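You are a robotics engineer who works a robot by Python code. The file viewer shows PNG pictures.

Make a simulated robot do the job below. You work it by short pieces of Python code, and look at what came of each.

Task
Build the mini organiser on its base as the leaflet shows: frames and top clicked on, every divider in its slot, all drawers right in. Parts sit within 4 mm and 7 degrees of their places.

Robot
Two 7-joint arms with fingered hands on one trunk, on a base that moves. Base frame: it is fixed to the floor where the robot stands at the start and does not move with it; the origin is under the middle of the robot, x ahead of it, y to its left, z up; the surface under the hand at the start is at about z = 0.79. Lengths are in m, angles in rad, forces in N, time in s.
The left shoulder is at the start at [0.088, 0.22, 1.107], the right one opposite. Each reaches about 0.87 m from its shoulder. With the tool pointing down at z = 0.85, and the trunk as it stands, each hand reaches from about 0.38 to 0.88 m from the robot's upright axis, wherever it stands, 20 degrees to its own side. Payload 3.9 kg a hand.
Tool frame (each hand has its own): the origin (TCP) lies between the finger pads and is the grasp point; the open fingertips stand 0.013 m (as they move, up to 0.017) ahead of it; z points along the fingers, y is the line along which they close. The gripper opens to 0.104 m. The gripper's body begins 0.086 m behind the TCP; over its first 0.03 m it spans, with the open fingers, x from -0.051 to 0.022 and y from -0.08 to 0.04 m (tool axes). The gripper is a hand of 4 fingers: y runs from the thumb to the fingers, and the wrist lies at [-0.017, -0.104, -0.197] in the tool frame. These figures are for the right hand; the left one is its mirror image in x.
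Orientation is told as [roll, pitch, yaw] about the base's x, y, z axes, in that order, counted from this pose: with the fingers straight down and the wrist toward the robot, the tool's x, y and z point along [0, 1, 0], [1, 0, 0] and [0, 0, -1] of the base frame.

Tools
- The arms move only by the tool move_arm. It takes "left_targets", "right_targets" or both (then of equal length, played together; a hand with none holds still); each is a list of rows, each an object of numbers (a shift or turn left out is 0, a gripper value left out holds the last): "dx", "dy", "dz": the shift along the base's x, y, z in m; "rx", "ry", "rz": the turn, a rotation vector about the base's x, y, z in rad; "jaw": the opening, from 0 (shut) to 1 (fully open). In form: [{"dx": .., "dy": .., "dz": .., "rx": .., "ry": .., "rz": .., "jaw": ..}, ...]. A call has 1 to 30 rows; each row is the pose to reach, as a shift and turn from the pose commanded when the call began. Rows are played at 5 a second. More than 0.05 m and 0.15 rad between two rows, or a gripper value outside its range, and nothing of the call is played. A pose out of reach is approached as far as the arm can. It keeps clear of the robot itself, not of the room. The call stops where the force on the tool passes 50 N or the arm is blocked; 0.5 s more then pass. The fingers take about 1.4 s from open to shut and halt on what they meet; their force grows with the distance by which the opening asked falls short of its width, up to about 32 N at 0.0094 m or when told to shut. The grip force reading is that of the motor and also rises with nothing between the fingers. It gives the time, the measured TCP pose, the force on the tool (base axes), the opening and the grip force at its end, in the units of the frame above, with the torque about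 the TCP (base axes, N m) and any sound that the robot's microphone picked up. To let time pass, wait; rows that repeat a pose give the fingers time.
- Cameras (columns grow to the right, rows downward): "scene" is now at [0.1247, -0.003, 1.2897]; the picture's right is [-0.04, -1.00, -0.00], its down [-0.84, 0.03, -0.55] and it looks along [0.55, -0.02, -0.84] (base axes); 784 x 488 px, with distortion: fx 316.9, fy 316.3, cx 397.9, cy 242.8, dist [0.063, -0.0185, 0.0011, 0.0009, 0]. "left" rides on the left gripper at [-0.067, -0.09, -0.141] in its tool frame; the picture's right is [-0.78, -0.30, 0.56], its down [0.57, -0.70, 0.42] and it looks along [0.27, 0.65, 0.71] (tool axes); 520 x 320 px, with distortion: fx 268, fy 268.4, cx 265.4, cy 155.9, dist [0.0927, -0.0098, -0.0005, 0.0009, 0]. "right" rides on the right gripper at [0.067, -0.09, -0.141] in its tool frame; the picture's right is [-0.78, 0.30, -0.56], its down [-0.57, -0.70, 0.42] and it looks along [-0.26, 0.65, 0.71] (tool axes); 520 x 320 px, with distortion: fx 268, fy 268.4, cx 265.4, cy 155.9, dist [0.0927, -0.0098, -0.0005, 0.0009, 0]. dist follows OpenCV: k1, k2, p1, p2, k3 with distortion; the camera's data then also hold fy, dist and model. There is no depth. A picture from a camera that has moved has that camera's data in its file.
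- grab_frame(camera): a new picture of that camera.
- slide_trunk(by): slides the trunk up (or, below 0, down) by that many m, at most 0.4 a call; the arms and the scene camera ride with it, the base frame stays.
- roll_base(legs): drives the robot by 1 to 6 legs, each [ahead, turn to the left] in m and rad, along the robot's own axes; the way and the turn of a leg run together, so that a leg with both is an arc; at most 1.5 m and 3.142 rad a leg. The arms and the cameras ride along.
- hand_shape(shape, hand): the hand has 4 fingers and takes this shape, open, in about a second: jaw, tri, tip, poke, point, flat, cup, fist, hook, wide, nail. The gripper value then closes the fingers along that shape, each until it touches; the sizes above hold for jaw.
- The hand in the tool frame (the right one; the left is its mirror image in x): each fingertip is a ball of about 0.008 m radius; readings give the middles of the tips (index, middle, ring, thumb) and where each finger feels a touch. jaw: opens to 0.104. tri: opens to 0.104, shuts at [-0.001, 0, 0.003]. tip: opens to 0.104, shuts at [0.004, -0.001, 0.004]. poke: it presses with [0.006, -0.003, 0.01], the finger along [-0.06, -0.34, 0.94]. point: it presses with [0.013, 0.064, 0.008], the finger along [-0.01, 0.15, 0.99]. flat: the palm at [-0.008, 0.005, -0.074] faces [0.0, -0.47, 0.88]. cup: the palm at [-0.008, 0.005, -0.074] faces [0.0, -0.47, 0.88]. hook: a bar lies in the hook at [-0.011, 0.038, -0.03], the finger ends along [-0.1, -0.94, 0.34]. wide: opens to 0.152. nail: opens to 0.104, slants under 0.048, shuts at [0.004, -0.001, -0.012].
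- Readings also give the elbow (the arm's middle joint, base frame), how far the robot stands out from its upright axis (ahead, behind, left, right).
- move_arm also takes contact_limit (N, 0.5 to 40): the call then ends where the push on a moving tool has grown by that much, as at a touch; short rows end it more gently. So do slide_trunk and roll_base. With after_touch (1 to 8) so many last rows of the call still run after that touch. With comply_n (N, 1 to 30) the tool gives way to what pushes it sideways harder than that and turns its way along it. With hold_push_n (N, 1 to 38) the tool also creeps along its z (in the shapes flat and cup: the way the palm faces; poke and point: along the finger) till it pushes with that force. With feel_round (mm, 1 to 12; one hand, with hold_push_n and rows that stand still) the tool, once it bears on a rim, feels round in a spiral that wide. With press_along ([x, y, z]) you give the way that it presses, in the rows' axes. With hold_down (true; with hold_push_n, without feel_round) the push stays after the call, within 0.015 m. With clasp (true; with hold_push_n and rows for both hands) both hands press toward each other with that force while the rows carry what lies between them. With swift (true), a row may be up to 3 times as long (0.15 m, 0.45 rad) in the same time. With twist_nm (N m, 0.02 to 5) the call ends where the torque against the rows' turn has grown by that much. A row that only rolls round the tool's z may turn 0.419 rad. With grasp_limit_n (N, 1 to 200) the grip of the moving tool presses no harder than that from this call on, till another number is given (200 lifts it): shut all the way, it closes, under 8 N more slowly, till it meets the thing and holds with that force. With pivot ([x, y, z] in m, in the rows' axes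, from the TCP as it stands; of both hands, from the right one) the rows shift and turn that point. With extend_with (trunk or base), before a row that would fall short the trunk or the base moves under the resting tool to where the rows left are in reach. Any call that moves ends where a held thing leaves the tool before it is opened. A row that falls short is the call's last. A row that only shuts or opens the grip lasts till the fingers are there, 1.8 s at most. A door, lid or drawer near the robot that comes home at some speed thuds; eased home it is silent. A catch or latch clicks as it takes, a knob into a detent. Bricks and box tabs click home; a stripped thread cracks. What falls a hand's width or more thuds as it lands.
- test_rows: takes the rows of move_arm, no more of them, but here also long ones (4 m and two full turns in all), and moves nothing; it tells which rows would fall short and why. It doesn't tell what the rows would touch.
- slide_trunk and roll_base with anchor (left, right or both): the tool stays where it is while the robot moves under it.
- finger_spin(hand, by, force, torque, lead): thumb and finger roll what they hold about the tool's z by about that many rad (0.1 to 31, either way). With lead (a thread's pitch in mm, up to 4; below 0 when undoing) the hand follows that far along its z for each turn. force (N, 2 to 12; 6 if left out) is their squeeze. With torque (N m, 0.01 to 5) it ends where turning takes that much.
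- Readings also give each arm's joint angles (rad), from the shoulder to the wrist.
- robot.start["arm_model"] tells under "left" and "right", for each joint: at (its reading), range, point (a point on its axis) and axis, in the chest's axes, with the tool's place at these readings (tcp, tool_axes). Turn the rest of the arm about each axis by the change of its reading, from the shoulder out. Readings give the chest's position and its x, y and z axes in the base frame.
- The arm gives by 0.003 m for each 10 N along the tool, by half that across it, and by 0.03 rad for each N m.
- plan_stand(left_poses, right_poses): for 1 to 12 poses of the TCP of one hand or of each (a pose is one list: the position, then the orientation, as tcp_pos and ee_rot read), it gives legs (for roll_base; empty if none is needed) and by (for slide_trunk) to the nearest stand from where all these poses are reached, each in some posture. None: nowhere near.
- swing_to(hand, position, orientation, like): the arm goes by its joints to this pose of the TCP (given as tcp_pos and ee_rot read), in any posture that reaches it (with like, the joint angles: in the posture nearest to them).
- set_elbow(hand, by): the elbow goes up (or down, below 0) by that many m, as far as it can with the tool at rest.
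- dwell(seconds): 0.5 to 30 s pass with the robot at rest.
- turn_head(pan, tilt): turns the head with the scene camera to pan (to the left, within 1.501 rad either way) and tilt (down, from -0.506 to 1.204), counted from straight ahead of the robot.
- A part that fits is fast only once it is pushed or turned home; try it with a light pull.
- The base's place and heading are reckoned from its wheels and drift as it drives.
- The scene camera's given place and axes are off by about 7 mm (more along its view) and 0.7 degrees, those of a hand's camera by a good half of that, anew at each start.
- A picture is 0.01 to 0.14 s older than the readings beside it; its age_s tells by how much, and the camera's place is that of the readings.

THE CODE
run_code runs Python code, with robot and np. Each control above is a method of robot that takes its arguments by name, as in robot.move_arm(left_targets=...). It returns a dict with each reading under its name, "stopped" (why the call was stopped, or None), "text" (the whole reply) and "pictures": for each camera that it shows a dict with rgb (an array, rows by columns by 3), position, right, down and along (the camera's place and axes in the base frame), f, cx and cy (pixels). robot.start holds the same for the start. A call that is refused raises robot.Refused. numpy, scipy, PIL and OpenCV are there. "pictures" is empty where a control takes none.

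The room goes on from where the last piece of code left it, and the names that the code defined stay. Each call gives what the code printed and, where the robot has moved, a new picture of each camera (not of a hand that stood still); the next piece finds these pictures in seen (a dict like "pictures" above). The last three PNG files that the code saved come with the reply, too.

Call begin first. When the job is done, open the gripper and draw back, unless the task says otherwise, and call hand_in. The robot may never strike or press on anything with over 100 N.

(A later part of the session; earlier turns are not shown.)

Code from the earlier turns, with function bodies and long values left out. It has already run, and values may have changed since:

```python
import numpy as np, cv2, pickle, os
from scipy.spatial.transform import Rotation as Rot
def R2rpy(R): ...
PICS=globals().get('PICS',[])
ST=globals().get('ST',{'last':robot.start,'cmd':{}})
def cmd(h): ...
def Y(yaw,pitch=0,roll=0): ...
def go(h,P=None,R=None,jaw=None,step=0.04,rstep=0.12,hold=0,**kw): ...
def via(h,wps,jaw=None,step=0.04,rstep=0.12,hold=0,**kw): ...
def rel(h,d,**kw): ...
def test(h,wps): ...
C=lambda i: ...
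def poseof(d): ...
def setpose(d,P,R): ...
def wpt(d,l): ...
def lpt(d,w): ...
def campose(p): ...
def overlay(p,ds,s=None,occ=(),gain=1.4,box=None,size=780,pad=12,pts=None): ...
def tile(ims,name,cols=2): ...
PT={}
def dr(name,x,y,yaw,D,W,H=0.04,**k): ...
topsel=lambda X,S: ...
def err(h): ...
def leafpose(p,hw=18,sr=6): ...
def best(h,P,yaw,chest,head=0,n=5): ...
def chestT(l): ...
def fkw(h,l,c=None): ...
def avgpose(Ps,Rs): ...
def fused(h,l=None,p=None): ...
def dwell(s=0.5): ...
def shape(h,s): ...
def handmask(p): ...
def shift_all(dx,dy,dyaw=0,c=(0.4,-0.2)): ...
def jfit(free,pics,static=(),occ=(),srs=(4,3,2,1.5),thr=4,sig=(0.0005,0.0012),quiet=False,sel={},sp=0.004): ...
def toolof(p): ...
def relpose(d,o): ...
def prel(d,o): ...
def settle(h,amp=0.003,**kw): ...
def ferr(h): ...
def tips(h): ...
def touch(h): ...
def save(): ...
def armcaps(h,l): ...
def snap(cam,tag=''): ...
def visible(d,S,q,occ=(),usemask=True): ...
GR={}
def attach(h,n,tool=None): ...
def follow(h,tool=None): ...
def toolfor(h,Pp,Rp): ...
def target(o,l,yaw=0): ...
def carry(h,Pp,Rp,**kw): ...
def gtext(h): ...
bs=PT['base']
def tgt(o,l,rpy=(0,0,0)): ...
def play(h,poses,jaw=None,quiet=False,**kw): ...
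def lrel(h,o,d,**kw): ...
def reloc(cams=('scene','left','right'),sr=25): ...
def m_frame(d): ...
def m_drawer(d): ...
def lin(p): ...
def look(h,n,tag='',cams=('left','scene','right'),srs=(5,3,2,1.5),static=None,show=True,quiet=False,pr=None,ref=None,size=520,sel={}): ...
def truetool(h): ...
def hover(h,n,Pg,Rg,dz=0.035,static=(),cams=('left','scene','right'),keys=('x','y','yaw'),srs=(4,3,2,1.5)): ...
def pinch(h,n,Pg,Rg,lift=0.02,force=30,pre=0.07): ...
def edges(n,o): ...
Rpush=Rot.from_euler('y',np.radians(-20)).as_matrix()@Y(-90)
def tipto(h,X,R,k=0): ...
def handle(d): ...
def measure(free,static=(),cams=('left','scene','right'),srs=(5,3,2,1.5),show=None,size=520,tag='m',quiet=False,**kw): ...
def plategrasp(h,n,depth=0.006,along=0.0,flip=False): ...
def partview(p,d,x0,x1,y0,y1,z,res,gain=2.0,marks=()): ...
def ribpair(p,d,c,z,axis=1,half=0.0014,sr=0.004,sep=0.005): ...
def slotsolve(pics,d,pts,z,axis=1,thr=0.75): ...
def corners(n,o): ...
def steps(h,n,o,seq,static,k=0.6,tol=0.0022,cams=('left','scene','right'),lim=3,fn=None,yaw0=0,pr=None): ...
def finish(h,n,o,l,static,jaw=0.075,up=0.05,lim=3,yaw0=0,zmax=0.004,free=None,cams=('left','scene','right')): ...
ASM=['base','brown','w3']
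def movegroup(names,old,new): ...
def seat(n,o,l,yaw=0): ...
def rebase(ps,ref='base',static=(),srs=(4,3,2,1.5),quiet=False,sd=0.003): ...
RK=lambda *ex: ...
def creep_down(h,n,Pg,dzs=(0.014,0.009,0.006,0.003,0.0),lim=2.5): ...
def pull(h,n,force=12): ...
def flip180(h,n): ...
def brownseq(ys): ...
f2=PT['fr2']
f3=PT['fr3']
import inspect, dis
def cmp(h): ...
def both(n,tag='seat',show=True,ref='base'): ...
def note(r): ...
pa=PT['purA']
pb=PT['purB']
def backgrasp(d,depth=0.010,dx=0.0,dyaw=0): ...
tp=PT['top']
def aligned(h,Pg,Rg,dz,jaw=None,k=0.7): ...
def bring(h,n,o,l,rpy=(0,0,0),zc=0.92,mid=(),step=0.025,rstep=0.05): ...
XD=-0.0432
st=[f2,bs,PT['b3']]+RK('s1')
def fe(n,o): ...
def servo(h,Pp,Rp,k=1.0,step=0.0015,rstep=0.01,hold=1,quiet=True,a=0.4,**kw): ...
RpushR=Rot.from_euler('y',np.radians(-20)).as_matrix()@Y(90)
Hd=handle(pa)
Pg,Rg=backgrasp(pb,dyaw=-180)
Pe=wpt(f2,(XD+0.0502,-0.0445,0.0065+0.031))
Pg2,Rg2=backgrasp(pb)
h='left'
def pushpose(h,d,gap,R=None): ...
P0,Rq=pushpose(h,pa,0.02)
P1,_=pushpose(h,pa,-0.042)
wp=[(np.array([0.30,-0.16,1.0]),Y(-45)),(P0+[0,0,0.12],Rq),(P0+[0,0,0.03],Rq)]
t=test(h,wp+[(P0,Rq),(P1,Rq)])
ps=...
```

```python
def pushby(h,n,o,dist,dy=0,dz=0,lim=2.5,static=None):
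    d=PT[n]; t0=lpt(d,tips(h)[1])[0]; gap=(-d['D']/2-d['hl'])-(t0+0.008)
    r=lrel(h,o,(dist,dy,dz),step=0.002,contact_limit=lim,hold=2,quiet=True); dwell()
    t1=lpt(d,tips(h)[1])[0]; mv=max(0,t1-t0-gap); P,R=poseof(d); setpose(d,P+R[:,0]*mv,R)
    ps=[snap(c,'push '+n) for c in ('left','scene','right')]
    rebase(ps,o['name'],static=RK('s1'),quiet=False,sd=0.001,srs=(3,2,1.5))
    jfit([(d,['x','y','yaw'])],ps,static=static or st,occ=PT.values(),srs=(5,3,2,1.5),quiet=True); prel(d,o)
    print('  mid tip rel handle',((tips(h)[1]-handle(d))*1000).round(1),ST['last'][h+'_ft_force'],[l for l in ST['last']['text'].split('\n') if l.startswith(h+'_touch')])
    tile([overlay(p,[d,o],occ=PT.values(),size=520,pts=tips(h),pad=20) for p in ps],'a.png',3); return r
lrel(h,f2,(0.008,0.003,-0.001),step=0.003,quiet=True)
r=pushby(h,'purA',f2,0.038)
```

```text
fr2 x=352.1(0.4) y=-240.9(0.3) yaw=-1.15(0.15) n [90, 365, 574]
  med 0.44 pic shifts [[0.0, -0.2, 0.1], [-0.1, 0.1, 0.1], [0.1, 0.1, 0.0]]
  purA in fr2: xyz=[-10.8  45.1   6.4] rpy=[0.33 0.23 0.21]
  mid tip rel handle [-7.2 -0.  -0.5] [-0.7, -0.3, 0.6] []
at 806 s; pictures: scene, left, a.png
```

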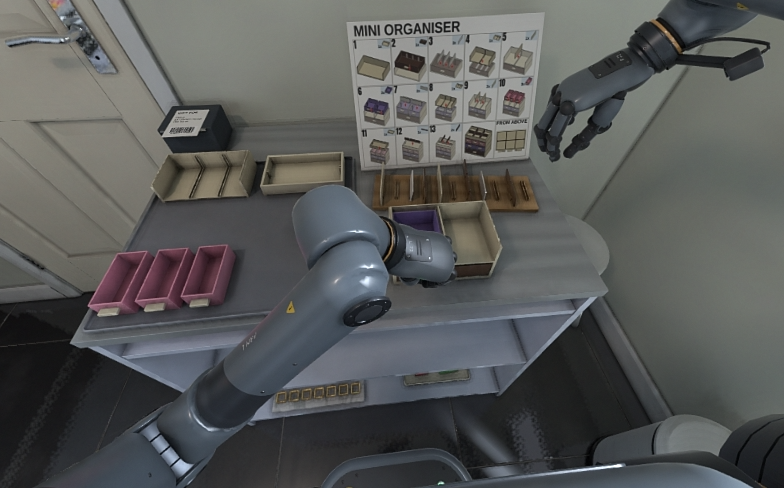

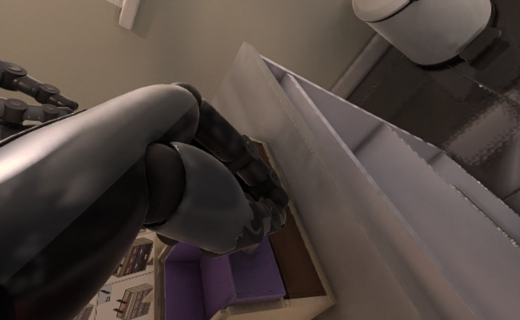

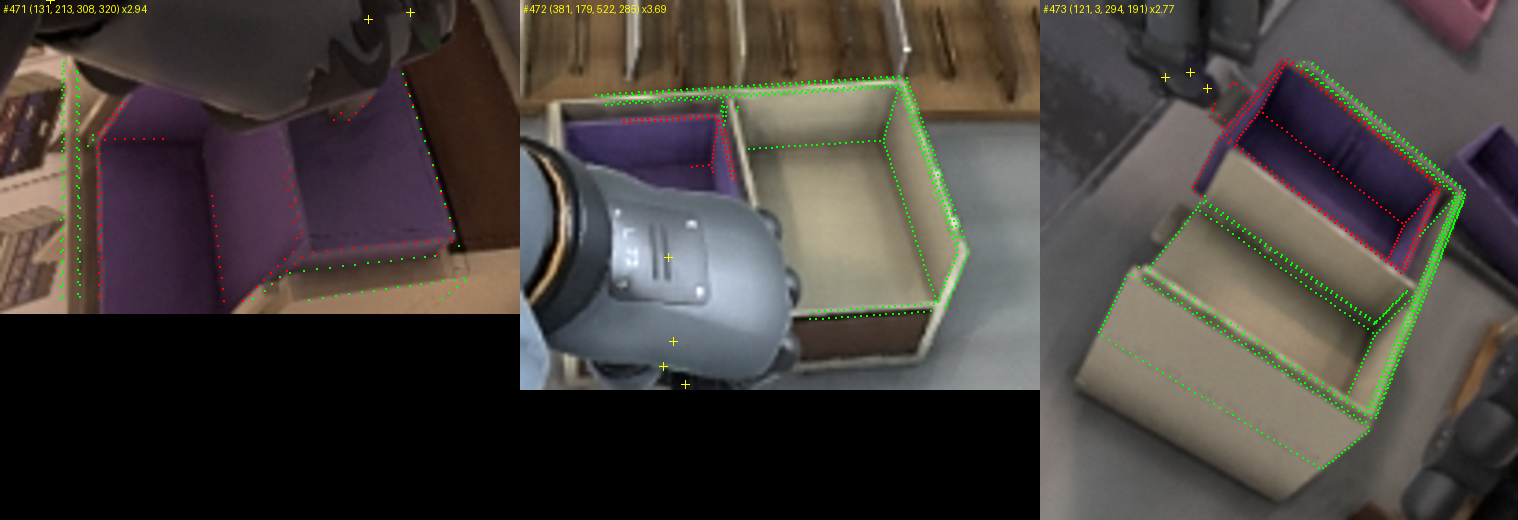

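```python
r=pushby(h,'purA',f2,0.0102)
lrel(h,f2,(-0.015,0,0),step=0.004,quiet=True); rel(h,(-0.005,0,0.11),step=0.015,hold=1); dwell()
ps=[snap(c,'purA home') for c in ('left','scene','right')]
rebase(ps,'fr2',static=RK('s1'),sd=0.001); jfit([(pa,['x','y','yaw'])],ps,static=st,occ=PT.values(),srs=(3,2,1.5)); prel(pa,f2)
tile([overlay(p,[pa,f2],occ=PT.values(),size=520) for p in ps],'a.png',3)
```

```text
fr2 x=352.2(0.4) y=-240.8(0.3) yaw=-1.20(0.15) n [118, 364, 569]
  med 0.43 pic shifts [[0.2, -0.3, 0.1], [-0.1, 0.1, 0.1], [0.2, 0.1, -0.0]]
  purA in fr2: xyz=[ 0.5 44.6  6.3] rpy=[0.33 0.23 0.59]
  mid tip rel handle [-10.2   1.1  -1.4] [0.5, 0.1, 0.9] []
left t=811 P=[ 0.2489 -0.1918  0.9733] rpy=[ 20.2  -0.9 -91.8] err=[ 4.9 -2.6 -0.9] rerr=[-0.9 -0.2 -0.3] F=[-0.3, -0.3, 0.3] T=[0.02, -0.03, 0.01] gap=0.0 grip=11.7
  fr2 x=352.2(0.4) y=-240.4(0.3) yaw=-1.24(0.14) n [236, 349, 570]
  med 0.47 pic shifts [[-0.1, -0.1, 0.0], [-0.2, 0.4, 0.1], [0.3, 0.1, 0.0]]
  purA x=352.1(0.3) y=-195.4(0.3) yaw=-0.94(0.36) n [186, 97, 206]
  med 0.43 pic shifts [[0.2, -0.1, 0.0], [-0.1, 0.2, 0.2], [0.2, 0.1, 0.0]]
  purA in fr2: xyz=[-1.  45.   6.3] rpy=[0.33 0.23 0.3 ]
at 812 s; pictures: scene, left, a.png
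```

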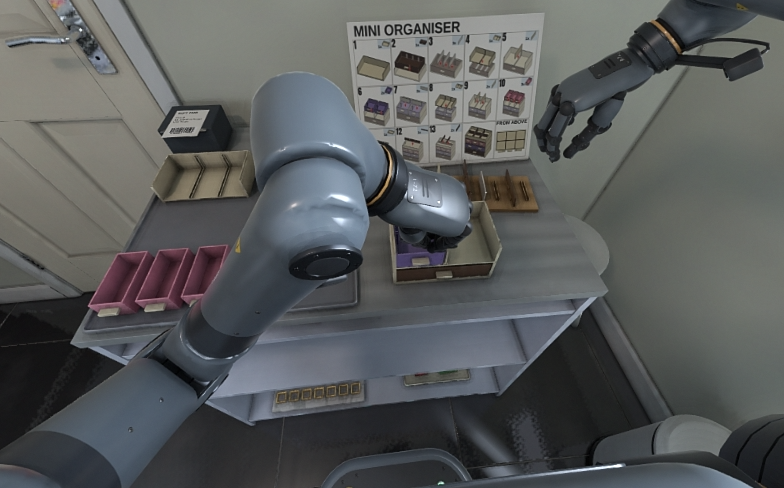

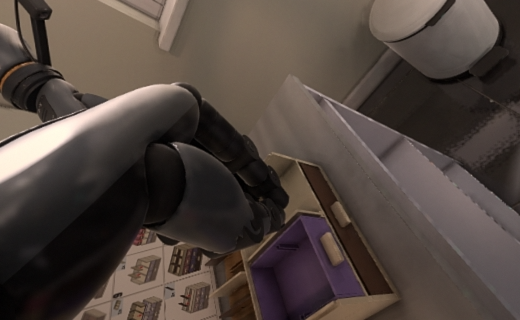

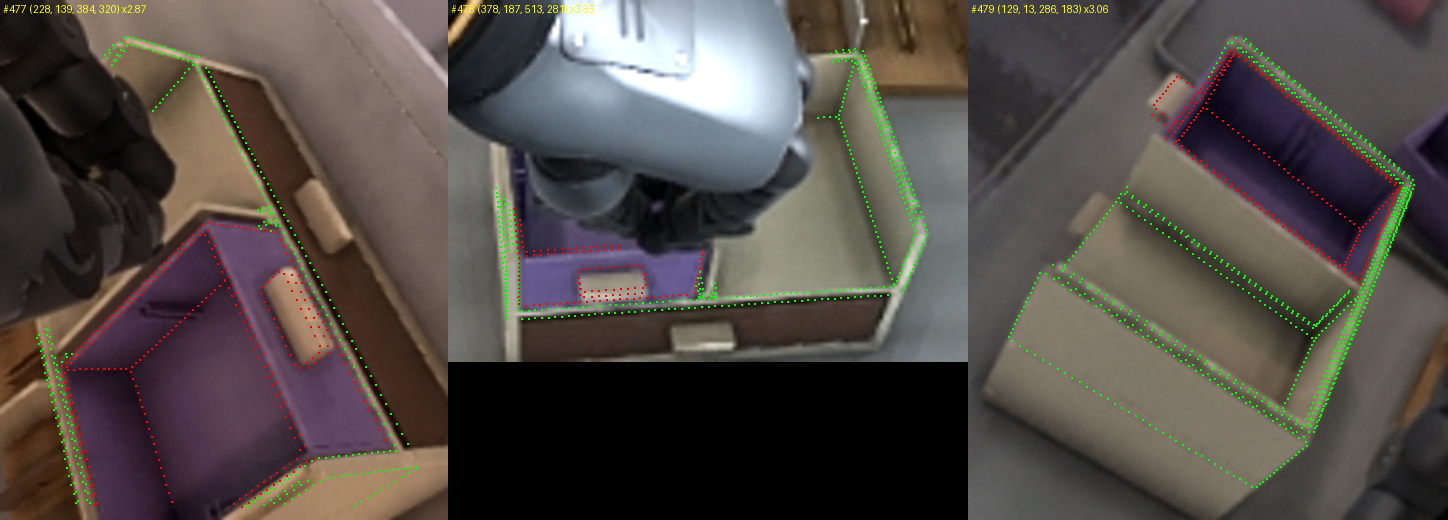

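```python
seat('purA',f2,(-0.00125,0.045,0.0065)); save()
Pg,Rg=backgrasp(pb,dyaw=-180)
Pe=np.array([0.42,0.01,0.824])
wp=[(np.array([0.30,-0.12,1.01]),Y(-80)),(Pg+[0,0,0.15],Rg),(Pg+[0,0,0.07],Rg)]
t=test(h,wp+[(Pg,Rg),(Pg+[0,0,0.11],Rg),(Pe+[0,0,0.11],Y(-100)),(Pe+[0,0,0.11],Y(-180)),(Pe,Y(-180))]); print(t[:500])
if t.startswith('every'):
    via(h,wp,jaw=0.12,step=0.02,rstep=0.07,quiet=True)
    ps=hover(h,'purB',Pg,Rg,dz=0.03,static=[f3,tp,f2,bs])
```

```text
every row is in reach
left fingertips at the last pose, as now bent (base frame): [[0.42, 0.013, 0.82], [0.423, -0.005, 0.821], [0.43, -0.024, 0.888], [0.429, 0.006, 0.822]]
ferr [ 5.51 -3.22  0.69 -0.21 -0.99  0.01]
  purB x=472.5(0.3) y=-16.5(0.2) yaw=163.13(0.23) n [152, 159, 217]
  med 0.43 pic shifts [[0.0, 0.2, 0.2], [-0.0, 0.3, 0.0], [0.0, 0.2, 0.1]]
tips in part [[30.4, 9.5, 57.8], [30.8, -9.1, 57.5], [51.1, -28.0, 114.7], [59.3, 1.2, 58.4]]
at 821 s; pictures: scene, left, a.png
```

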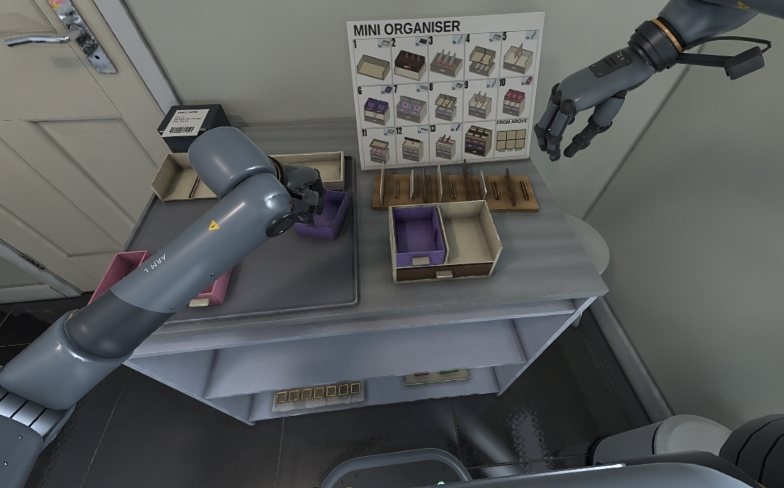

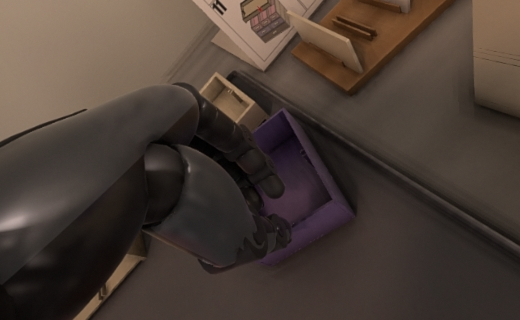

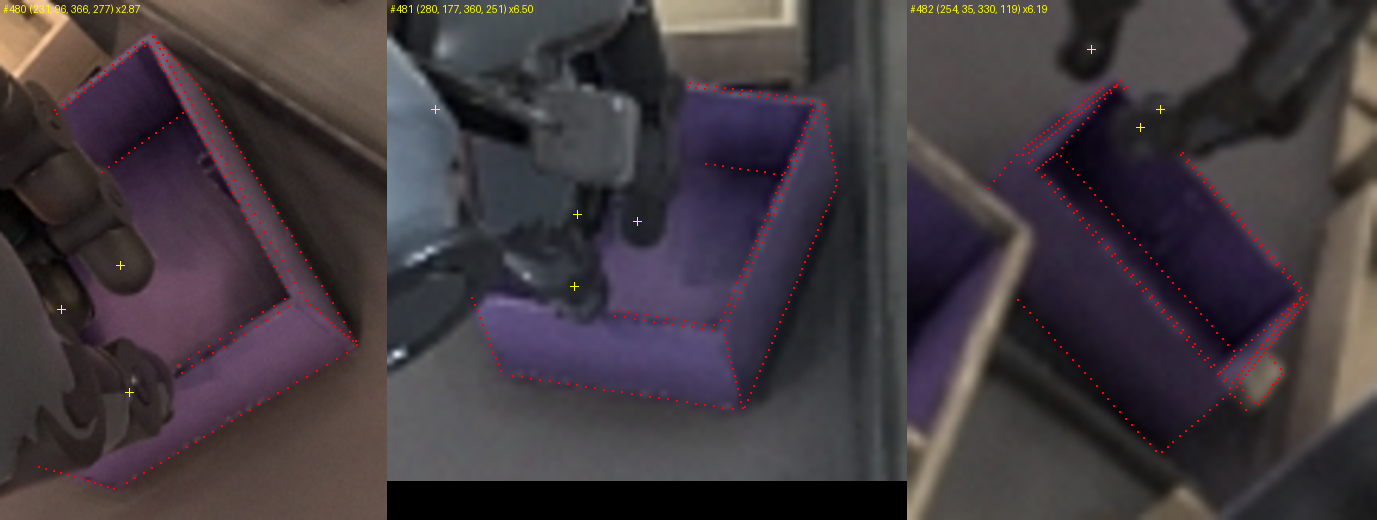

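```python
def aligned(h,Pg,Rg,dz,jaw=None,k=0.95):
    e=fused(h)[0]-cmd(h)[0]; Pa=Pg-e*[1,1,0]
    go(h,Pa+[0,0,dz+0.003],Rg,jaw=jaw,step=0.003,rstep=0.03,contact_limit=3,quiet=True); go(h,Pa+[0,0,dz],Rg,step=0.002,contact_limit=3,hold=2,quiet=True)
    e=0.5*e+0.5*(fused(h)[0]-cmd(h)[0]); print('offset',(e*1000).round(1)); return Pg-k*e*[1,1,0]
def grab(h,n,force=30,lift=0.02):
    rel(h,(0,0,0),jaw=0,hold=3,grasp_limit_n=force,quiet=True); print(gtext(h)); attach(h,n)
    r=rel(h,(0,0,lift),step=0.003,hold=1,contact_limit=5); dwell(); print(gtext(h)); return not r['stopped']
Pg,Rg=backgrasp(pb,depth=0.013,dyaw=-180)
Pc=aligned(h,Pg,Rg,0.025)
if creep_down(h,'purB',Pc,dzs=(0.02,0.013,0.006,0.0)) and grab(h,'purB'):
    ps=look(h,'purB',static=[tp,f3,f2,bs],ref=tp); cmp(h)
```

```text
offset [ 5.2 -2.9  0.6]
0.02 idx [36.3  7.8 44.2] mid [ 36.7 -10.8  44. ] thumb [65.2 -0.5 44.8] [-0.3, 0.7, 0.7] []
0.013 idx [35.7  9.  37.1] mid [36.1 -9.6 36.8] thumb [64.6  0.7 37.7] [0.0, -0.3, 0.1] []
0.006 idx [36.2  8.6 30.3] mid [ 36.6 -10.   30. ] thumb [65.1  0.3 30.9] [0.3, 0.0, 0.6] []
0.0 idx [35.1  9.6 23.3] mid [35.5 -9.  23. ] thumb [64.1  1.3 23.9] [0.0, 0.7, -0.7] []
left_finger_gap: 0.0 | left_grip_force: 29.6 | left_fingertips: [[-0.0067, 0.0063, 0.0032], [0.0113, 0.006, 0.0025], [0.0303, -0.0065, -0.0604], [0.0001, -0.0071, 0.0018]] | left_touch: [[-0.0076, 0.0007, 0.0033], [0.0114, 0.0009, 0.0028], -, [0.0007, -0.001, 0.0019]]
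left t=830 P=[ 0.4255 -0.0048  0.8399] rpy=[  0.1  -1.  -16.9] err=[ 6.  -5.6  0. ] rerr=[-0.2 -1.  -0. ] F=[-0.3, 0.4, -0.3] T=[0.03, 0.05, -0.01] gap=0.0 grip=30.8
left_finger_gap: 0.0 | left_grip_force: 30.6 | left_fingertips: [[-0.0067, 0.0063, 0.0032], [0.0113, 0.006, 0.0025], [0.0302, -0.0045, -0.0647], [0.0001, -0.0057, 0.0022]] | left_touch: [[-0.0073, 0.0022, 0.0023], [0.01, 0.001, 0.0034], -, [0.0011, -0.0012, 0.0027]]
  purB x=473.1(0.5) y=-14.3(0.2) z=809.0(0.6) yaw=166.05(0.24) roll=0.80(0.38) pitch=-5.20(0.50) n [113, 139, 201]
  med 0.42 pic shifts [[-0.2, 0.1, 0.0], [-0.0, 0.3, -0.1], [0.0, 0.1, 0.1]]
  purB in top: xyz=[-139.8  -45.7   16.8] rpy=[  0.8   -5.2  166.25]
  true-cmd [ 5.5 -4.4  0.5] [-0.18 -0.98  0.01]  fused-cmd [ 5.5 -5.1  0.3] [-0.18 -1.   -0.03]  inhand [ 3.6 48.6 32.3] [   0.87   -6.19 -177.1 ]
at 831 s; pictures: scene, left, a.png
```

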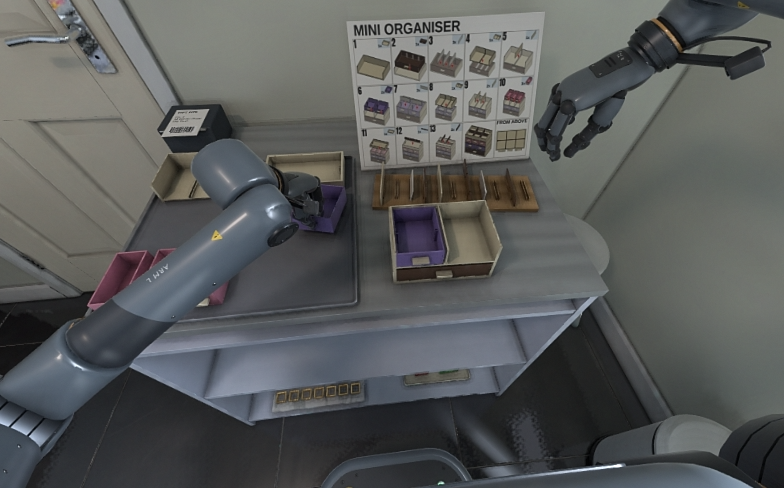

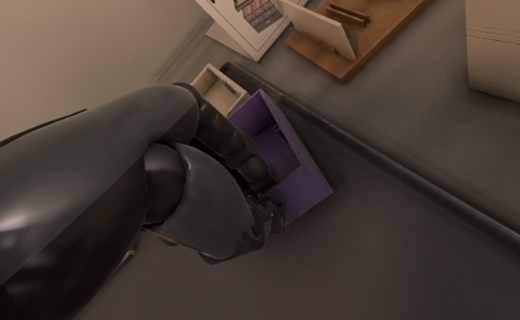

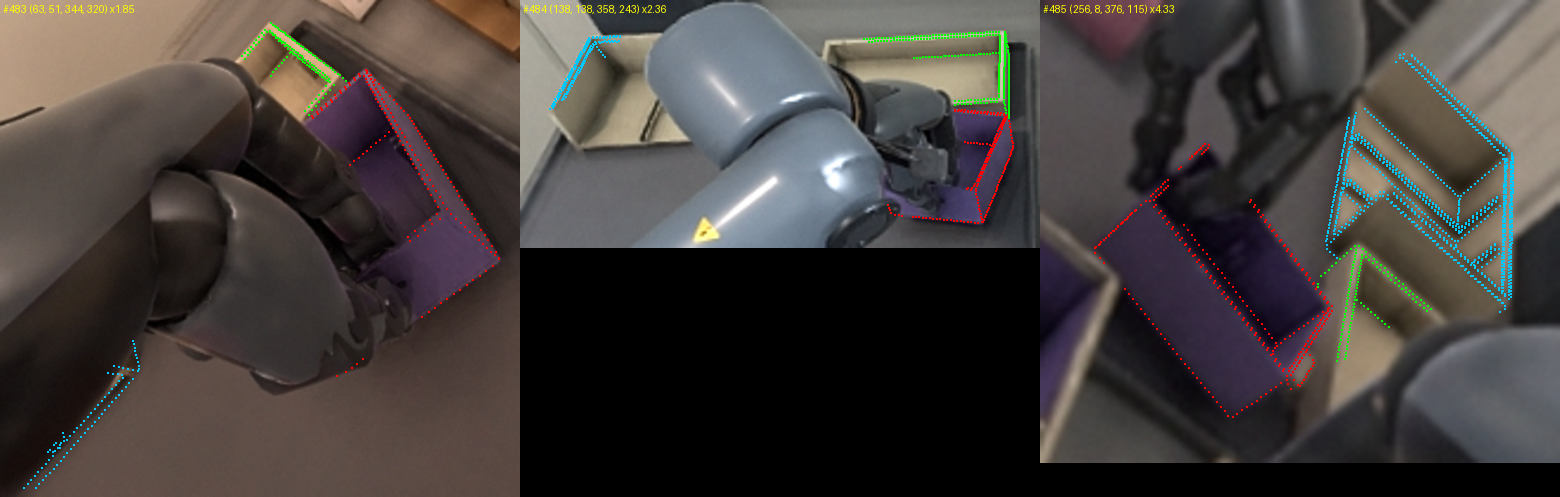

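```python
Rz=lambda a:Rot.from_euler('z',np.radians(a)).as_matrix()
P0,R0=cmd(h); Pe,Re=toolfor(h,np.array([0.37,0.02,0.7922+0.025]),Rz(0))
wps=[(np.r_[P0[:2],0.93],R0),(np.array([0.42,0.02,0.93]),Y(-100)),(np.r_[Pe[:2],0.93],Re),(Pe,Re)]
t=test(h,wps); print(t[:300],R2rpy(Re))
if t.startswith('every'):
    go(h,*wps[0],step=0.015,quiet=True); via(h,wps[1:],step=0.015,rstep=0.06,hold=1); dwell(); print(gtext(h))
    ps=look(h,'purB',static=[tp,f3,f2,bs],ref=tp,srs=(6,4,3,2,1.5)); cmp(h)
```

```text
every row is in reach
left fingertips at the last pose, as now bent (base frame): [[0.421, 0.025, 0.842], [0.42, 0.007, 0.842], [0.438, -0.011, 0.908], [0.433, 0.017, 0.841]] [-0.0114 -0.1085 -2.898 ]
left t=844 P=[0.4273 0.0191 0.8433] rpy=[  1.3  -7.3 176.8] err=[ 5.4 -2.4 -0.7] rerr=[ -2.1   0.9 -16.9] F=[0.3, -0.4, -0.3] T=[0.0, 0.01, 0.0] gap=0.0 grip=29.5
left_finger_gap: 0.0 | left_grip_force: 30.0 | left_fingertips: [[-0.0067, 0.0063, 0.0032], [0.0109, 0.0056, 0.0032], [0.0293, -0.0041, -0.0651], [-0.0001, -0.0073, 0.0011]] | left_touch: [[-0.0081, 0.0016, 0.0022], [0.0107, 0.0, 0.0019], -, [-0.0001, -0.0011, 0.0028]]
  purB x=374.1(0.7) y=19.3(0.4) z=814.2(0.4) yaw=-3.91(0.23) roll=-0.90(0.38) pitch=1.10(0.54) n [118, 198, 73]
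  med 0.4 pic shifts [[-0.2, 0.1, -0.0], [-0.1, 0.2, 0.1], [-0.3, 0.5, 0.1]]
  purB in top: xyz=[-238.8  -12.4   22. ] rpy=[-0.9   1.1  -3.71]
  true-cmd [ 5.8 -3.8 -1.2] [-0.77  1.1  -5.67]  fused-cmd [ 6.  -2.5 -1.1] [-1.07  1.06 -8.51]  inhand [ 5.3 49.2 35.2] [  0.56  -6.2  167.81]
at 845 s; pictures: scene, left, a.png
```

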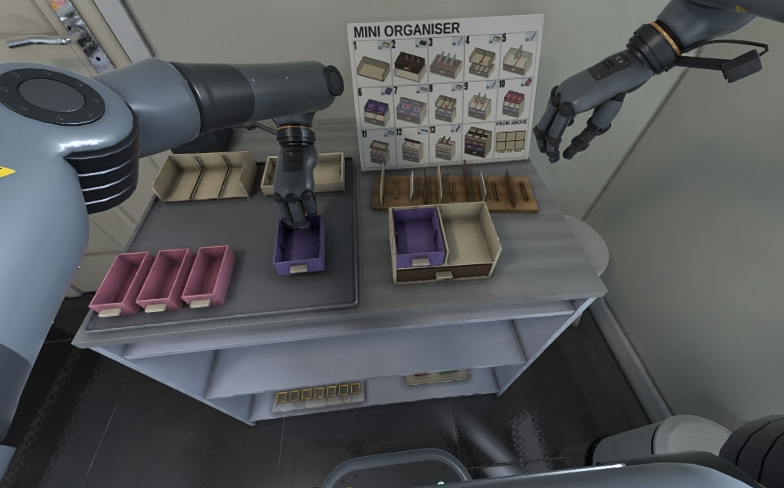

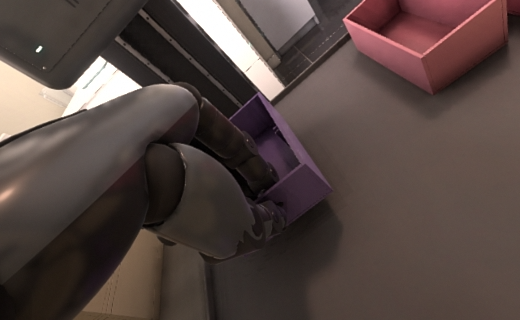

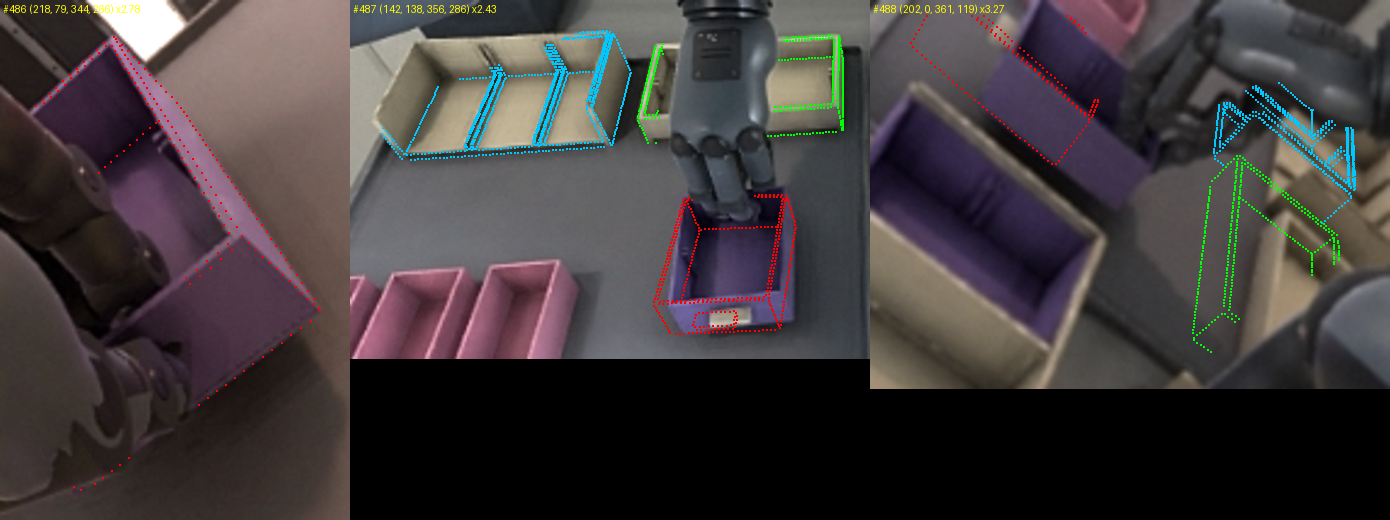

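```python
print(ST['last']['text'][:2500])
r=dwell(); print(ST['last']['text'][:2500])
for hh in ('left','right'):
    print(hh,'cmd',cmd(hh)[0],R2rpy(cmd(hh)[1]),'fused',fused(hh)[0],R2rpy(fused(hh)[1]))
print([ (p['id'],p['position'].round(4) if hasattr(p['position'],'round') else p['position'],np.round(p['along'],3),np.round(p['right'],3)) for p in PICS if p['id'] in (485,488,486)] if isinstance(PICS,list) else None)
```

```text
clock: 845.0
left_tcp_pos: [0.4273, 0.0194, 0.8432]
left_ee_rot: [0.023, -0.128, 3.086]
left_ft_force: [-0.2, 0.5, -1.0]
left_mean force: [0.06, -0.27, -0.8]
left_ft_torque: [0.02, -0.02, 0.0]
left_finger_gap: 0.0
left_grip_force: 30.0
left_shape: tri
left_fingertips: [[-0.0067, 0.0063, 0.0032], [0.0109, 0.0056, 0.0032], [0.0293, -0.0041, -0.0651], [-0.0001, -0.0073, 0.0011]]
left_touch: [[-0.0081, 0.0016, 0.0022], [0.0107, 0.0, 0.0019], -, [-0.0001, -0.0011, 0.0028]]
left_joint angles: [1.681, 0.482, -1.864, 0.892, 2.494, -1.902, -2.59]
left_elbow: [0.2455, 0.1182, 1.1443]
right_tcp_pos: [0.4012, -0.4288, 0.9841]
right_ee_rot: [-0.007, -0.002, 1.483]
right_ft_force: [-1.3, -0.3, 0.1]
right_mean force: [0.0, -0.19, -0.01]
right_ft_torque: [-0.02, 0.0, -0.02]
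right_finger_gap: 0.008
right_grip_force: 0.0
right_shape: tri
right_fingertips: [[0.0084, 0.0118, 0.0038], [-0.0109, 0.0118, 0.0031], [-0.0305, -0.0072, -0.0539], [0.0, -0.0117, 0.0034]]
right_joint angles: [1.731, 1.621, -1.623, 1.688, 2.494, -1.276, -1.192]
right_elbow: [0.0612, -0.5897, 1.2108]
trunk travel left (down, up): [-0.543, 0.397]
robot x, y, heading: [-0.1321, -0.1213, 0.008]
stands out: [0.746, 0.243, 0.313, 0.546]
chest position: [-0.1302, -0.1191, 1.092]
chest axes: [[1.0, 0.0074, -0.0002], [-0.0074, 1.0, 0.0001], [0.0002, -0.0001, 1.0]]
head pan, tilt: [-0.101, 0.901]
clock: 845.5
left_tcp_pos: [0.4273, 0.0194, 0.8432]
left_ee_rot: [0.023, -0.128, 3.086]
left_ft_force: [-0.2, -0.7, -0.8]
left_mean force: [0.26, -0.27, -0.74]
left_ft_torque: [-0.02, -0.06, 0.02]
left_finger_gap: 0.0
left_grip_force: 30.1
left_shape: tri
left_fingertips: [[-0.0067, 0.0063, 0.0032], [0.0109, 0.0056, 0.0032], [0.0293, -0.0041, -0.0651], [-0.0001, -0.0073, 0.0011]]
left_touch: [[-0.0082, 0.0013, 0.0024], [0.011, -0.0004, 0.0028], -, [0.0003, -0.0011, 0.0033]]
left_joint angles: [1.681, 0.482, -1.864, 0.892, 2.494, -1.902, -2.59]
left_elbow: [0.2455, 0.1182, 1.1443]
right_tcp_pos: [0.4013, -0.4287, 0.9841]
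right_ee_rot: [-0.007, -0.002, 1.483]
right_ft_force: [-0.3, 0.0, -0.3]
right_mean force: [0.04, -0.31, 0.02]
right_ft_torque: [0.03, 0.01, 0.01]
right_finger_gap: 0.008
right_grip_force: 0.1
right_shape: tri
right_fingertips: [[0.0084, 0.0118, 0.0038], [-0.0109, 0.0118, 0.0031], [-0.0305, -0.0072, -0.0539], [0.0, -0.0117, 0.0034]]
right_joint angles: [1.731, 1.621, -1.623, 1.688, 2.494, -1.276, -1.192]
right_elbow: [0.0612, -0.5897, 1.2108]
trunk travel left (down, up): [-0.543, 0.397]
robot x, y, heading: [-0.1321, -0.1213, 0.008]
stands out: [0.746, 0.243, 0.313, 0.546]
chest position: [-0.1301, -0.1191, 1.092]
chest axes: [[1.0, 0.0074, -0.0002], [-0.0074, 1.0, 0.0001], [0.0002, -0.0001, 1.0]]
head pan, tilt: [-0.101, 0.901]
left cmd [0.4219 0.0215 0.844 ] [-0.0114 -0.1085 -2.898 ] fused [0.428  0.019  0.8429] [ 0.004  -0.1298 -3.0484]
right cmd [ 0.4   -0.43   0.985] [0.     0.     1.7779] fused [ 0.4012 -0.4288  0.9839] [-0.0065 -0.0008  1.6304]
[(485, array([ 0.325 , -0.5133,  1.1236]), array([ 0.325,  0.624, -0.711]), array([0.795, 0.227, 0.563])), (486, array([0.5434, 0.0738, 0.969 ]), array([-0.767, -0.175, -0.617]), array([ 0.334,  0.713, -0.617])), (488, array([ 0.3175, -0.5057,  1.123 ]), array([ 0.384,  0.59 , -0.711]), array([0.814, 0.148, 0.562]))]
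at 845 s; pictures: scene
```

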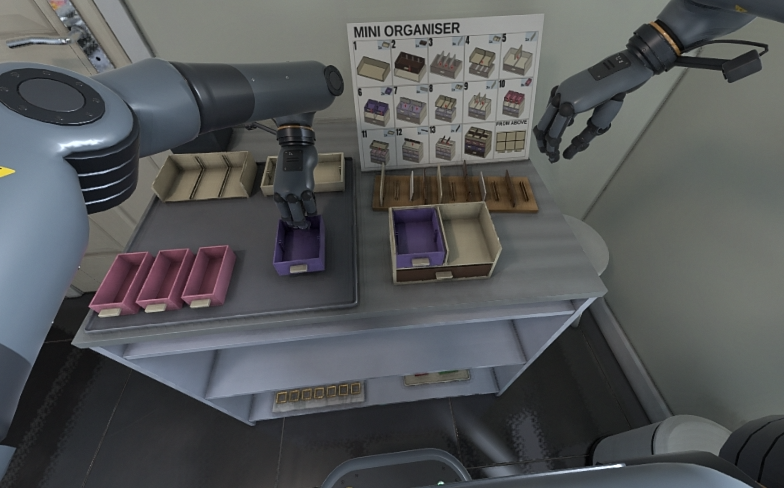

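```python
R0=np.array([[0,1,0],[1,0,0],[0,0,-1.]])
import types
used={}
def names(co):
    s=set(i.argval for i in dis.get_instructions(co) if i.opname=='LOAD_GLOBAL')
    for c in co.co_consts:
        if isinstance(c,types.CodeType): s|=names(c)
    return s
for k,v in list(globals().items()):
    if inspect.isfunction(v) and v.__globals__ is globals():
        for n_ in names(v.__code__):
            if n_ in globals() and not inspect.isfunction(globals()[n_]) and not inspect.ismodule(globals()[n_]): used.setdefault(n_,[]).append(k)
print({k:v[:4] for k,v in used.items()})
for hh in ('left','right'): print(hh,ferr(hh))
GR[h]=('purB',np.array([3.6,48.6,32.3])/1000,Y(0).T@Rot.from_euler('xyz',np.radians([0.87,-6.19,-177.1])).as_matrix())
for p in PICS:
    if p['id'] in (486,487,488): p['bad']=True
ps=look(h,'purB',static=[tp,f3,f2,bs],ref=tp,srs=(6,4,3,2,1.5)); cmp(h)
```

```text
{'R0': ['rpy2R', 'R2rpy'], 'Rot': ['rpy2R', 'R2rpy', 'ik', 'mkrow'], 'AM': ['fk', 'ik'], 'ST': ['meas', 'cmd', 'status', 'play'], 'HEARD': ['note'], 'robot': ['play', 'test', 'dwell', 'shape'], 'PICS': ['save', 'C', '_snap0'], 'PT': ['save', 'dr', 'shift_all', 'attach'], 'CAL': ['save', 'cor', 'BA', 'handmask'], 'MOUNT': ['save', 'fused', 'handmask', '_snap0'], 'LOG': ['save', '_note0'], 'FKC': ['save', 'fkw'], 'HM': ['rect', '_vis0'], 'W': ['origin', 'matchall', 'leafpose'], 'H': ['origin', 'matchall', 'leafpose'], 'res': ['origin', 'matchall', 'leafpose'], 'use': ['matchall', 'BA'], 'cams': ['BA'], 'lil_matrix': ['BA'], 'MOD': ['boxes'], 'zt': ['dr'], 'Ol': ['leafpose'], 'refh': ['leafpose'], 'candpx': ['leafpose'], 'Vl': ['leafpose'], 'Ul': ['leafpose'], 'L': ['f'], 'h': ['f', 'fe', 'both'], 'ANG': ['jfit'], 'GR': ['attach', 'follow', 'toolfor', 'lrel'], 'GAM': ['lin'], 'OFF': ['servo'], 'ASM':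 ['rebase', 'RK', 'both'], 'DV': ['RK'], 'Rpush': ['pushpose'], 'st': ['pushby']}
left [ 6.08 -2.5  -1.13 -0.07  1.19 -0.14]
right [ 1.22  1.23 -1.15  0.07 -0.37 -0.02]
  purB x=376.6(0.4) y=14.9(0.3) z=816.1(0.3) yaw=1.90(0.19) roll=-0.50(0.34) pitch=-0.31(0.37) n [124, 284, 209]
  med 0.36 pic shifts [[-0.0, 0.1, 0.1], [-0.1, 0.2, 0.0], [0.0, 0.0, 0.1]]
  purB in top: xyz=[-236.3  -16.8   23.9] rpy=[-0.5  -0.31  2.1 ]
  true-cmd [ 5.8 -3.7 -1.5] [-0.09  1.18 -0.11]  fused-cmd [ 6.1 -2.5 -1.1] [-0.07  1.19 -0.14]  inhand [ 5.  47.1 32.8] [   0.21   -7.71 -175.1 ]
at 845 s; pictures: a.png
```

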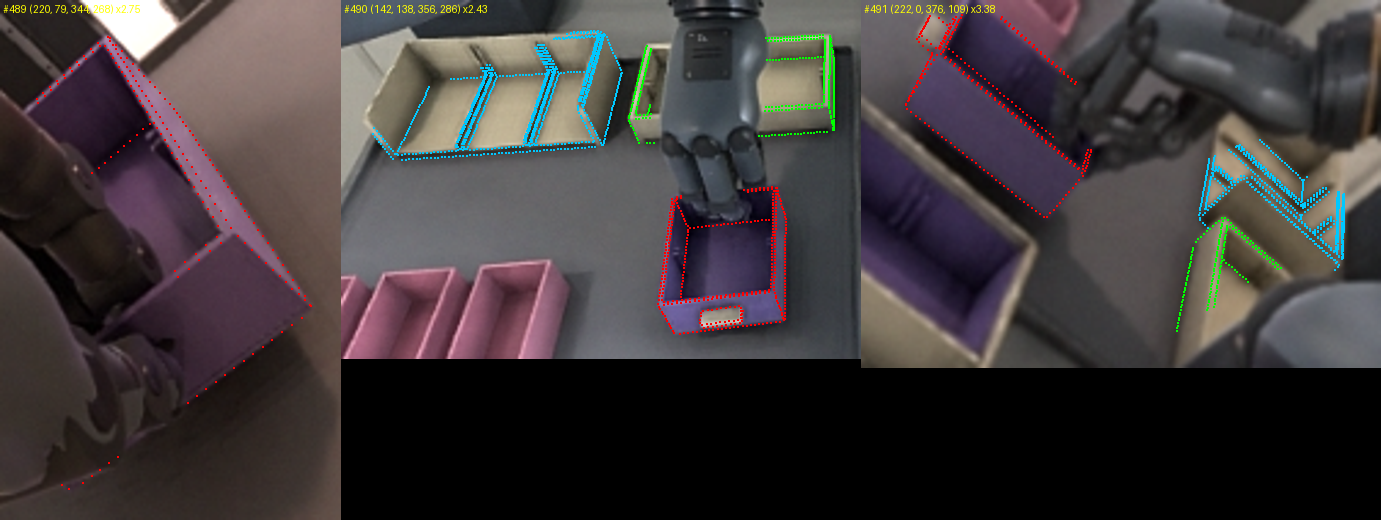

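```python
rel(h,(0,0,-0.016),step=0.004,contact_limit=3,quiet=True)
r=rel(h,(0,0,-0.009),step=0.0015,contact_limit=2.5,hold=1); follow(h); print(round(pb['z'],4))
rel(h,(0,0,0),jaw=0.12,hold=3,quiet=True); GR.pop(h); print(gtext(h))
rel(h,(0,0,0.02),step=0.003,contact_limit=3,quiet=True); rel(h,(0,0,0.10),step=0.015,quiet=True)
pb['z']=0.7922; pb['roll']=pb['pitch']=0
Pg,Rg=backgrasp(pb); Pq=cmd(h)[0]
wp=[(Pq,Y(-90)),(np.r_[Pg[:2],Pq[2]],Rg),(Pg+[0,0,0.07],Rg)]
t=test(h,wp); print(t[:100])
if t.startswith('every'):
    via(h,wp,step=0.02,rstep=0.08,quiet=True)
    ps=hover(h,'purB',Pg,Rg,dz=0.03,static=[f3,tp,f2,bs])
```

```text
left t=848 P=[0.4273 0.0175 0.8197] rpy=[  1.3  -7.3 176.8] err=[ 5.4 -4.   0.7] rerr=[-0.1  1.1 -0.2] F=[-0.5, -0.1, -0.2] T=[0.03, 0.03, -0.02] gap=0.0 grip=29.7
0.7934
left_finger_gap: 0.0135 | left_grip_force: 0.0 | left_fingertips: [[-0.0078, 0.0138, 0.004], [0.0118, 0.0139, 0.0028], [0.03, -0.0067, -0.0535], [-0.0003, -0.0153, 0.0015]]
left hand would fall short: row 6, 7 (row 6: joint 6, 7 at its end (1 is at the shoulder); short by
at 854 s; pictures: scene, left
```

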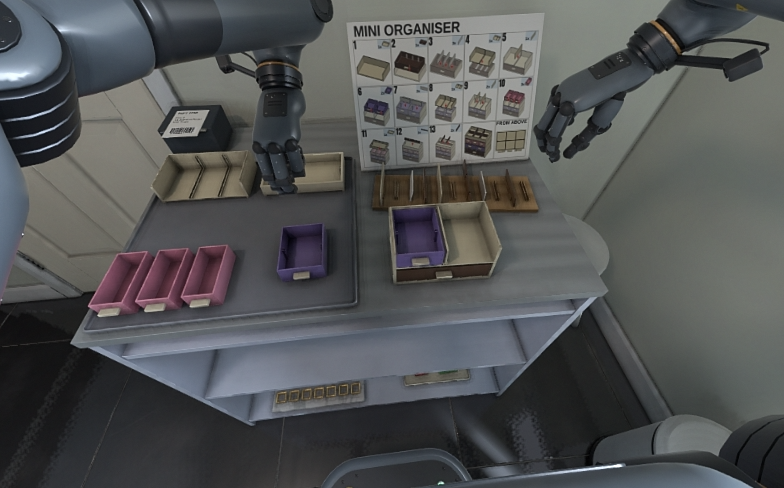

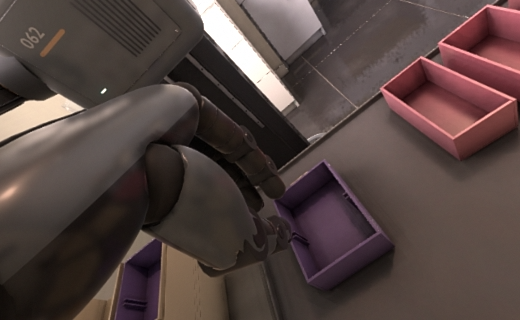

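```python
print(t[:600]); print(ST['last']['left_joint angles'])
for wp in ([(Pq,Y(-140)),(Pq,Y(-90))],[(Pq,Y(-90)),(Pq,Y(-45))],[(Pq,Y(-90)),(Pq,Y(-45)),(Pq,Y(0))],[(Pq+[0.05,0.05,0.03],Y(-90)),(Pq+[0.05,0.05,0.03],Y(0)),(Pg+[0,0,0.07],Rg)]):
    print(test(h,wp)[:300].split('\n')[0])
```

```text
left hand would fall short: row 6, 7 (row 6: joint 6, 7 at its end (1 is at the shoulder); short by 0.002 m and 2.443 rad; another posture of the arm reaches the last pose; with extend_with the robot looks for a place from which the rows are in reach)
left fingertips at the last pose, as now bent (base frame): [[0.446, 0.005, 0.889], [0.446, 0.024, 0.89], [0.423, 0.042, 0.947], [0.417, 0.012, 0.891]]
[1.864, 0.545, -1.908, 0.932, 2.628, -2.014, -2.555]
every row is in reach
every row is in reach
left hand would fall short: row 7 (row 7: joint 6, 7 at its end (1 is at the shoulder); short by 0.001 m and 2.443 rad; another posture of the arm reaches the last pose; with extend_with the robot looks for a place from which the rows are in reach)
left hand would fall short: row 6 (row 6: joint 6 at its end (1 is at the shoulder); short by 0.001 m and 3.77 rad; another posture of the arm reaches the last pose; with extend_with the robot looks for a place from which the rows are in reach)
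at 854 s; pictures: scene
```

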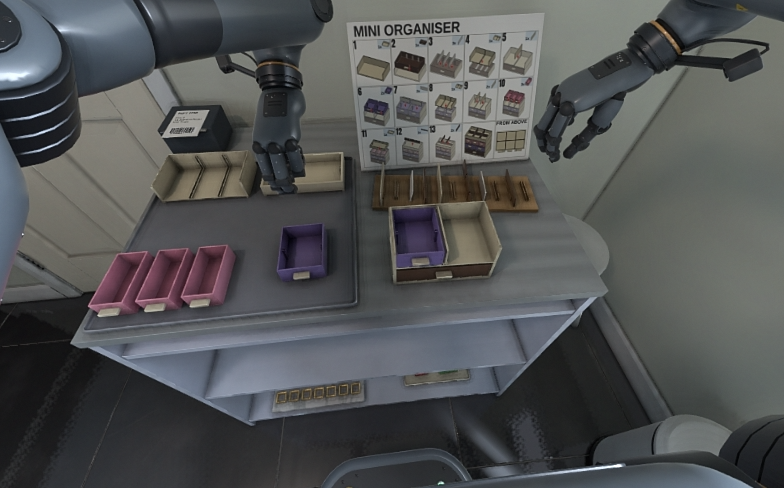

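```python
go(h,Pq,Y(-90),rstep=0.08,quiet=True)
wp=[(np.r_[Pg[:2],Pq[2]],Rg),(Pg+[0,0,0.07],Rg)]
t=test(h,wp); print(t[:100])
if t.startswith('every'):
    via(h,wp,step=0.02,rstep=0.08,quiet=True)
    ps=hover(h,'purB',Pg,Rg,dz=0.03,static=[f3,tp,f2,bs])
    Pg,Rg=backgrasp(pb,depth=0.0105)
    Pc=aligned(h,Pg,Rg,0.022)
    if creep_down(h,'purB',Pc,dzs=(0.018,0.012,0.006,0.0)) and grab(h,'purB'):
        ps=look(h,'purB',static=[tp,f3,f2,bs],ref=tp); cmp(h); print((lpt(pb,tips(h))*1000).round(1))
```

```text
every row is in reach
left fingertips at the last pose, as now bent (base frame): [[0.446, 0.005, 0.
ferr [ 3.7  -3.21 -0.6   0.16 -0.95 -0.28]
  purB x=376.6(0.4) y=15.1(0.2) yaw=1.92(0.28) n [98, 296, 224]
  med 0.43 pic shifts [[-0.0, -0.3, -0.1], [-0.1, 0.2, -0.1], [0.3, 0.4, 0.2]]
tips in part [[67.7, -11.2, 56.3], [67.9, 8.4, 57.6], [46.5, 26.6, 113.5], [38.6, -3.6, 58.3]]
offset [ 4.2 -3.3 -0.5]
0.018 idx [63.7 -8.5 43.8] mid [63.9 11.1 45.1] thumb [34.6 -0.8 45.9] [0.2, -0.1, 0.0] []
0.012 idx [63.2 -7.2 39. ] mid [63.4 12.4 40.3] thumb [34.1  0.5 41.1] [0.1, -0.4, 0.8] []
0.006 idx [64.1 -7.  32.2] mid [64.2 12.6 33.4] thumb [35.   0.6 34.2] [-0.8, 0.7, -0.2] []
0.0 idx [63.7 -7.4 26.4] mid [63.9 12.2 27.7] thumb [34.6  0.2 28.4] [-0.6, -0.7, 0.4] []
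left_finger_gap: 0.0 | left_grip_force: 29.9 | left_fingertips: [[-0.0067, 0.0039, 0.0044], [0.0109, 0.0047, 0.0031], [0.0299, -0.0061, -0.0623], [0.0006, -0.0081, 0.0016]] | left_touch: [[-0.0065, -0.0008, 0.0036], [0.0112, -0.0004, 0.0026], -, [0.0008, -0.004, 0.003]]
left t=877 P=[0.4279 0.0162 0.8426] rpy=[ 0.  -1.   1.6] err=[ 5.1 -3.7  0.2] rerr=[ 0.  -1.  -0.3] F=[0.0, 1.1, -1.0] T=[-0.01, -0.03, 0.03] gap=0.0 grip=30.6
left_finger_gap: 0.0 | left_grip_force: 30.1 | left_fingertips: [[-0.0071, 0.0026, 0.0043], [0.0116, 0.0038, 0.0032], [0.0305, -0.0044, -0.065], [0.0011, -0.009, 0.0027]] | left_touch: [[-0.007, -0.0014, 0.0041], [0.0118, -0.0008, 0.0037], -, [0.0003, -0.0041, 0.0029]]
  purB x=374.4(0.5) y=16.6(0.3) z=813.7(0.4) yaw=-0.04(0.27) roll=-0.70(0.28) pitch=1.37(0.54) n [84, 278, 210]
  med 0.41 pic shifts [[0.2, -0.1, -0.0], [-0.1, 0.2, -0.1], [0.3, 0.5, 0.1]]
  purB in top: xyz=[-238.5  -15.1   21.5] rpy=[-0.7   1.37  0.15]
  true-cmd [ 4.1 -3.1  0. ] [ 0.1  -0.98 -0.28]  fused-cmd [ 4.4 -2.6  0.2] [ 0.1  -1.01 -0.27]  inhand [  1.3 -52.9  27.9] [-0.8   2.35 -1.69]
[[55.1 -6.6 25.9]
 [55.7 12.1 27.3]
 [44.1 29.8 95.4]
 [43.2  1.2 27.2]]
at 878 s; pictures: scene, left, a.png
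```

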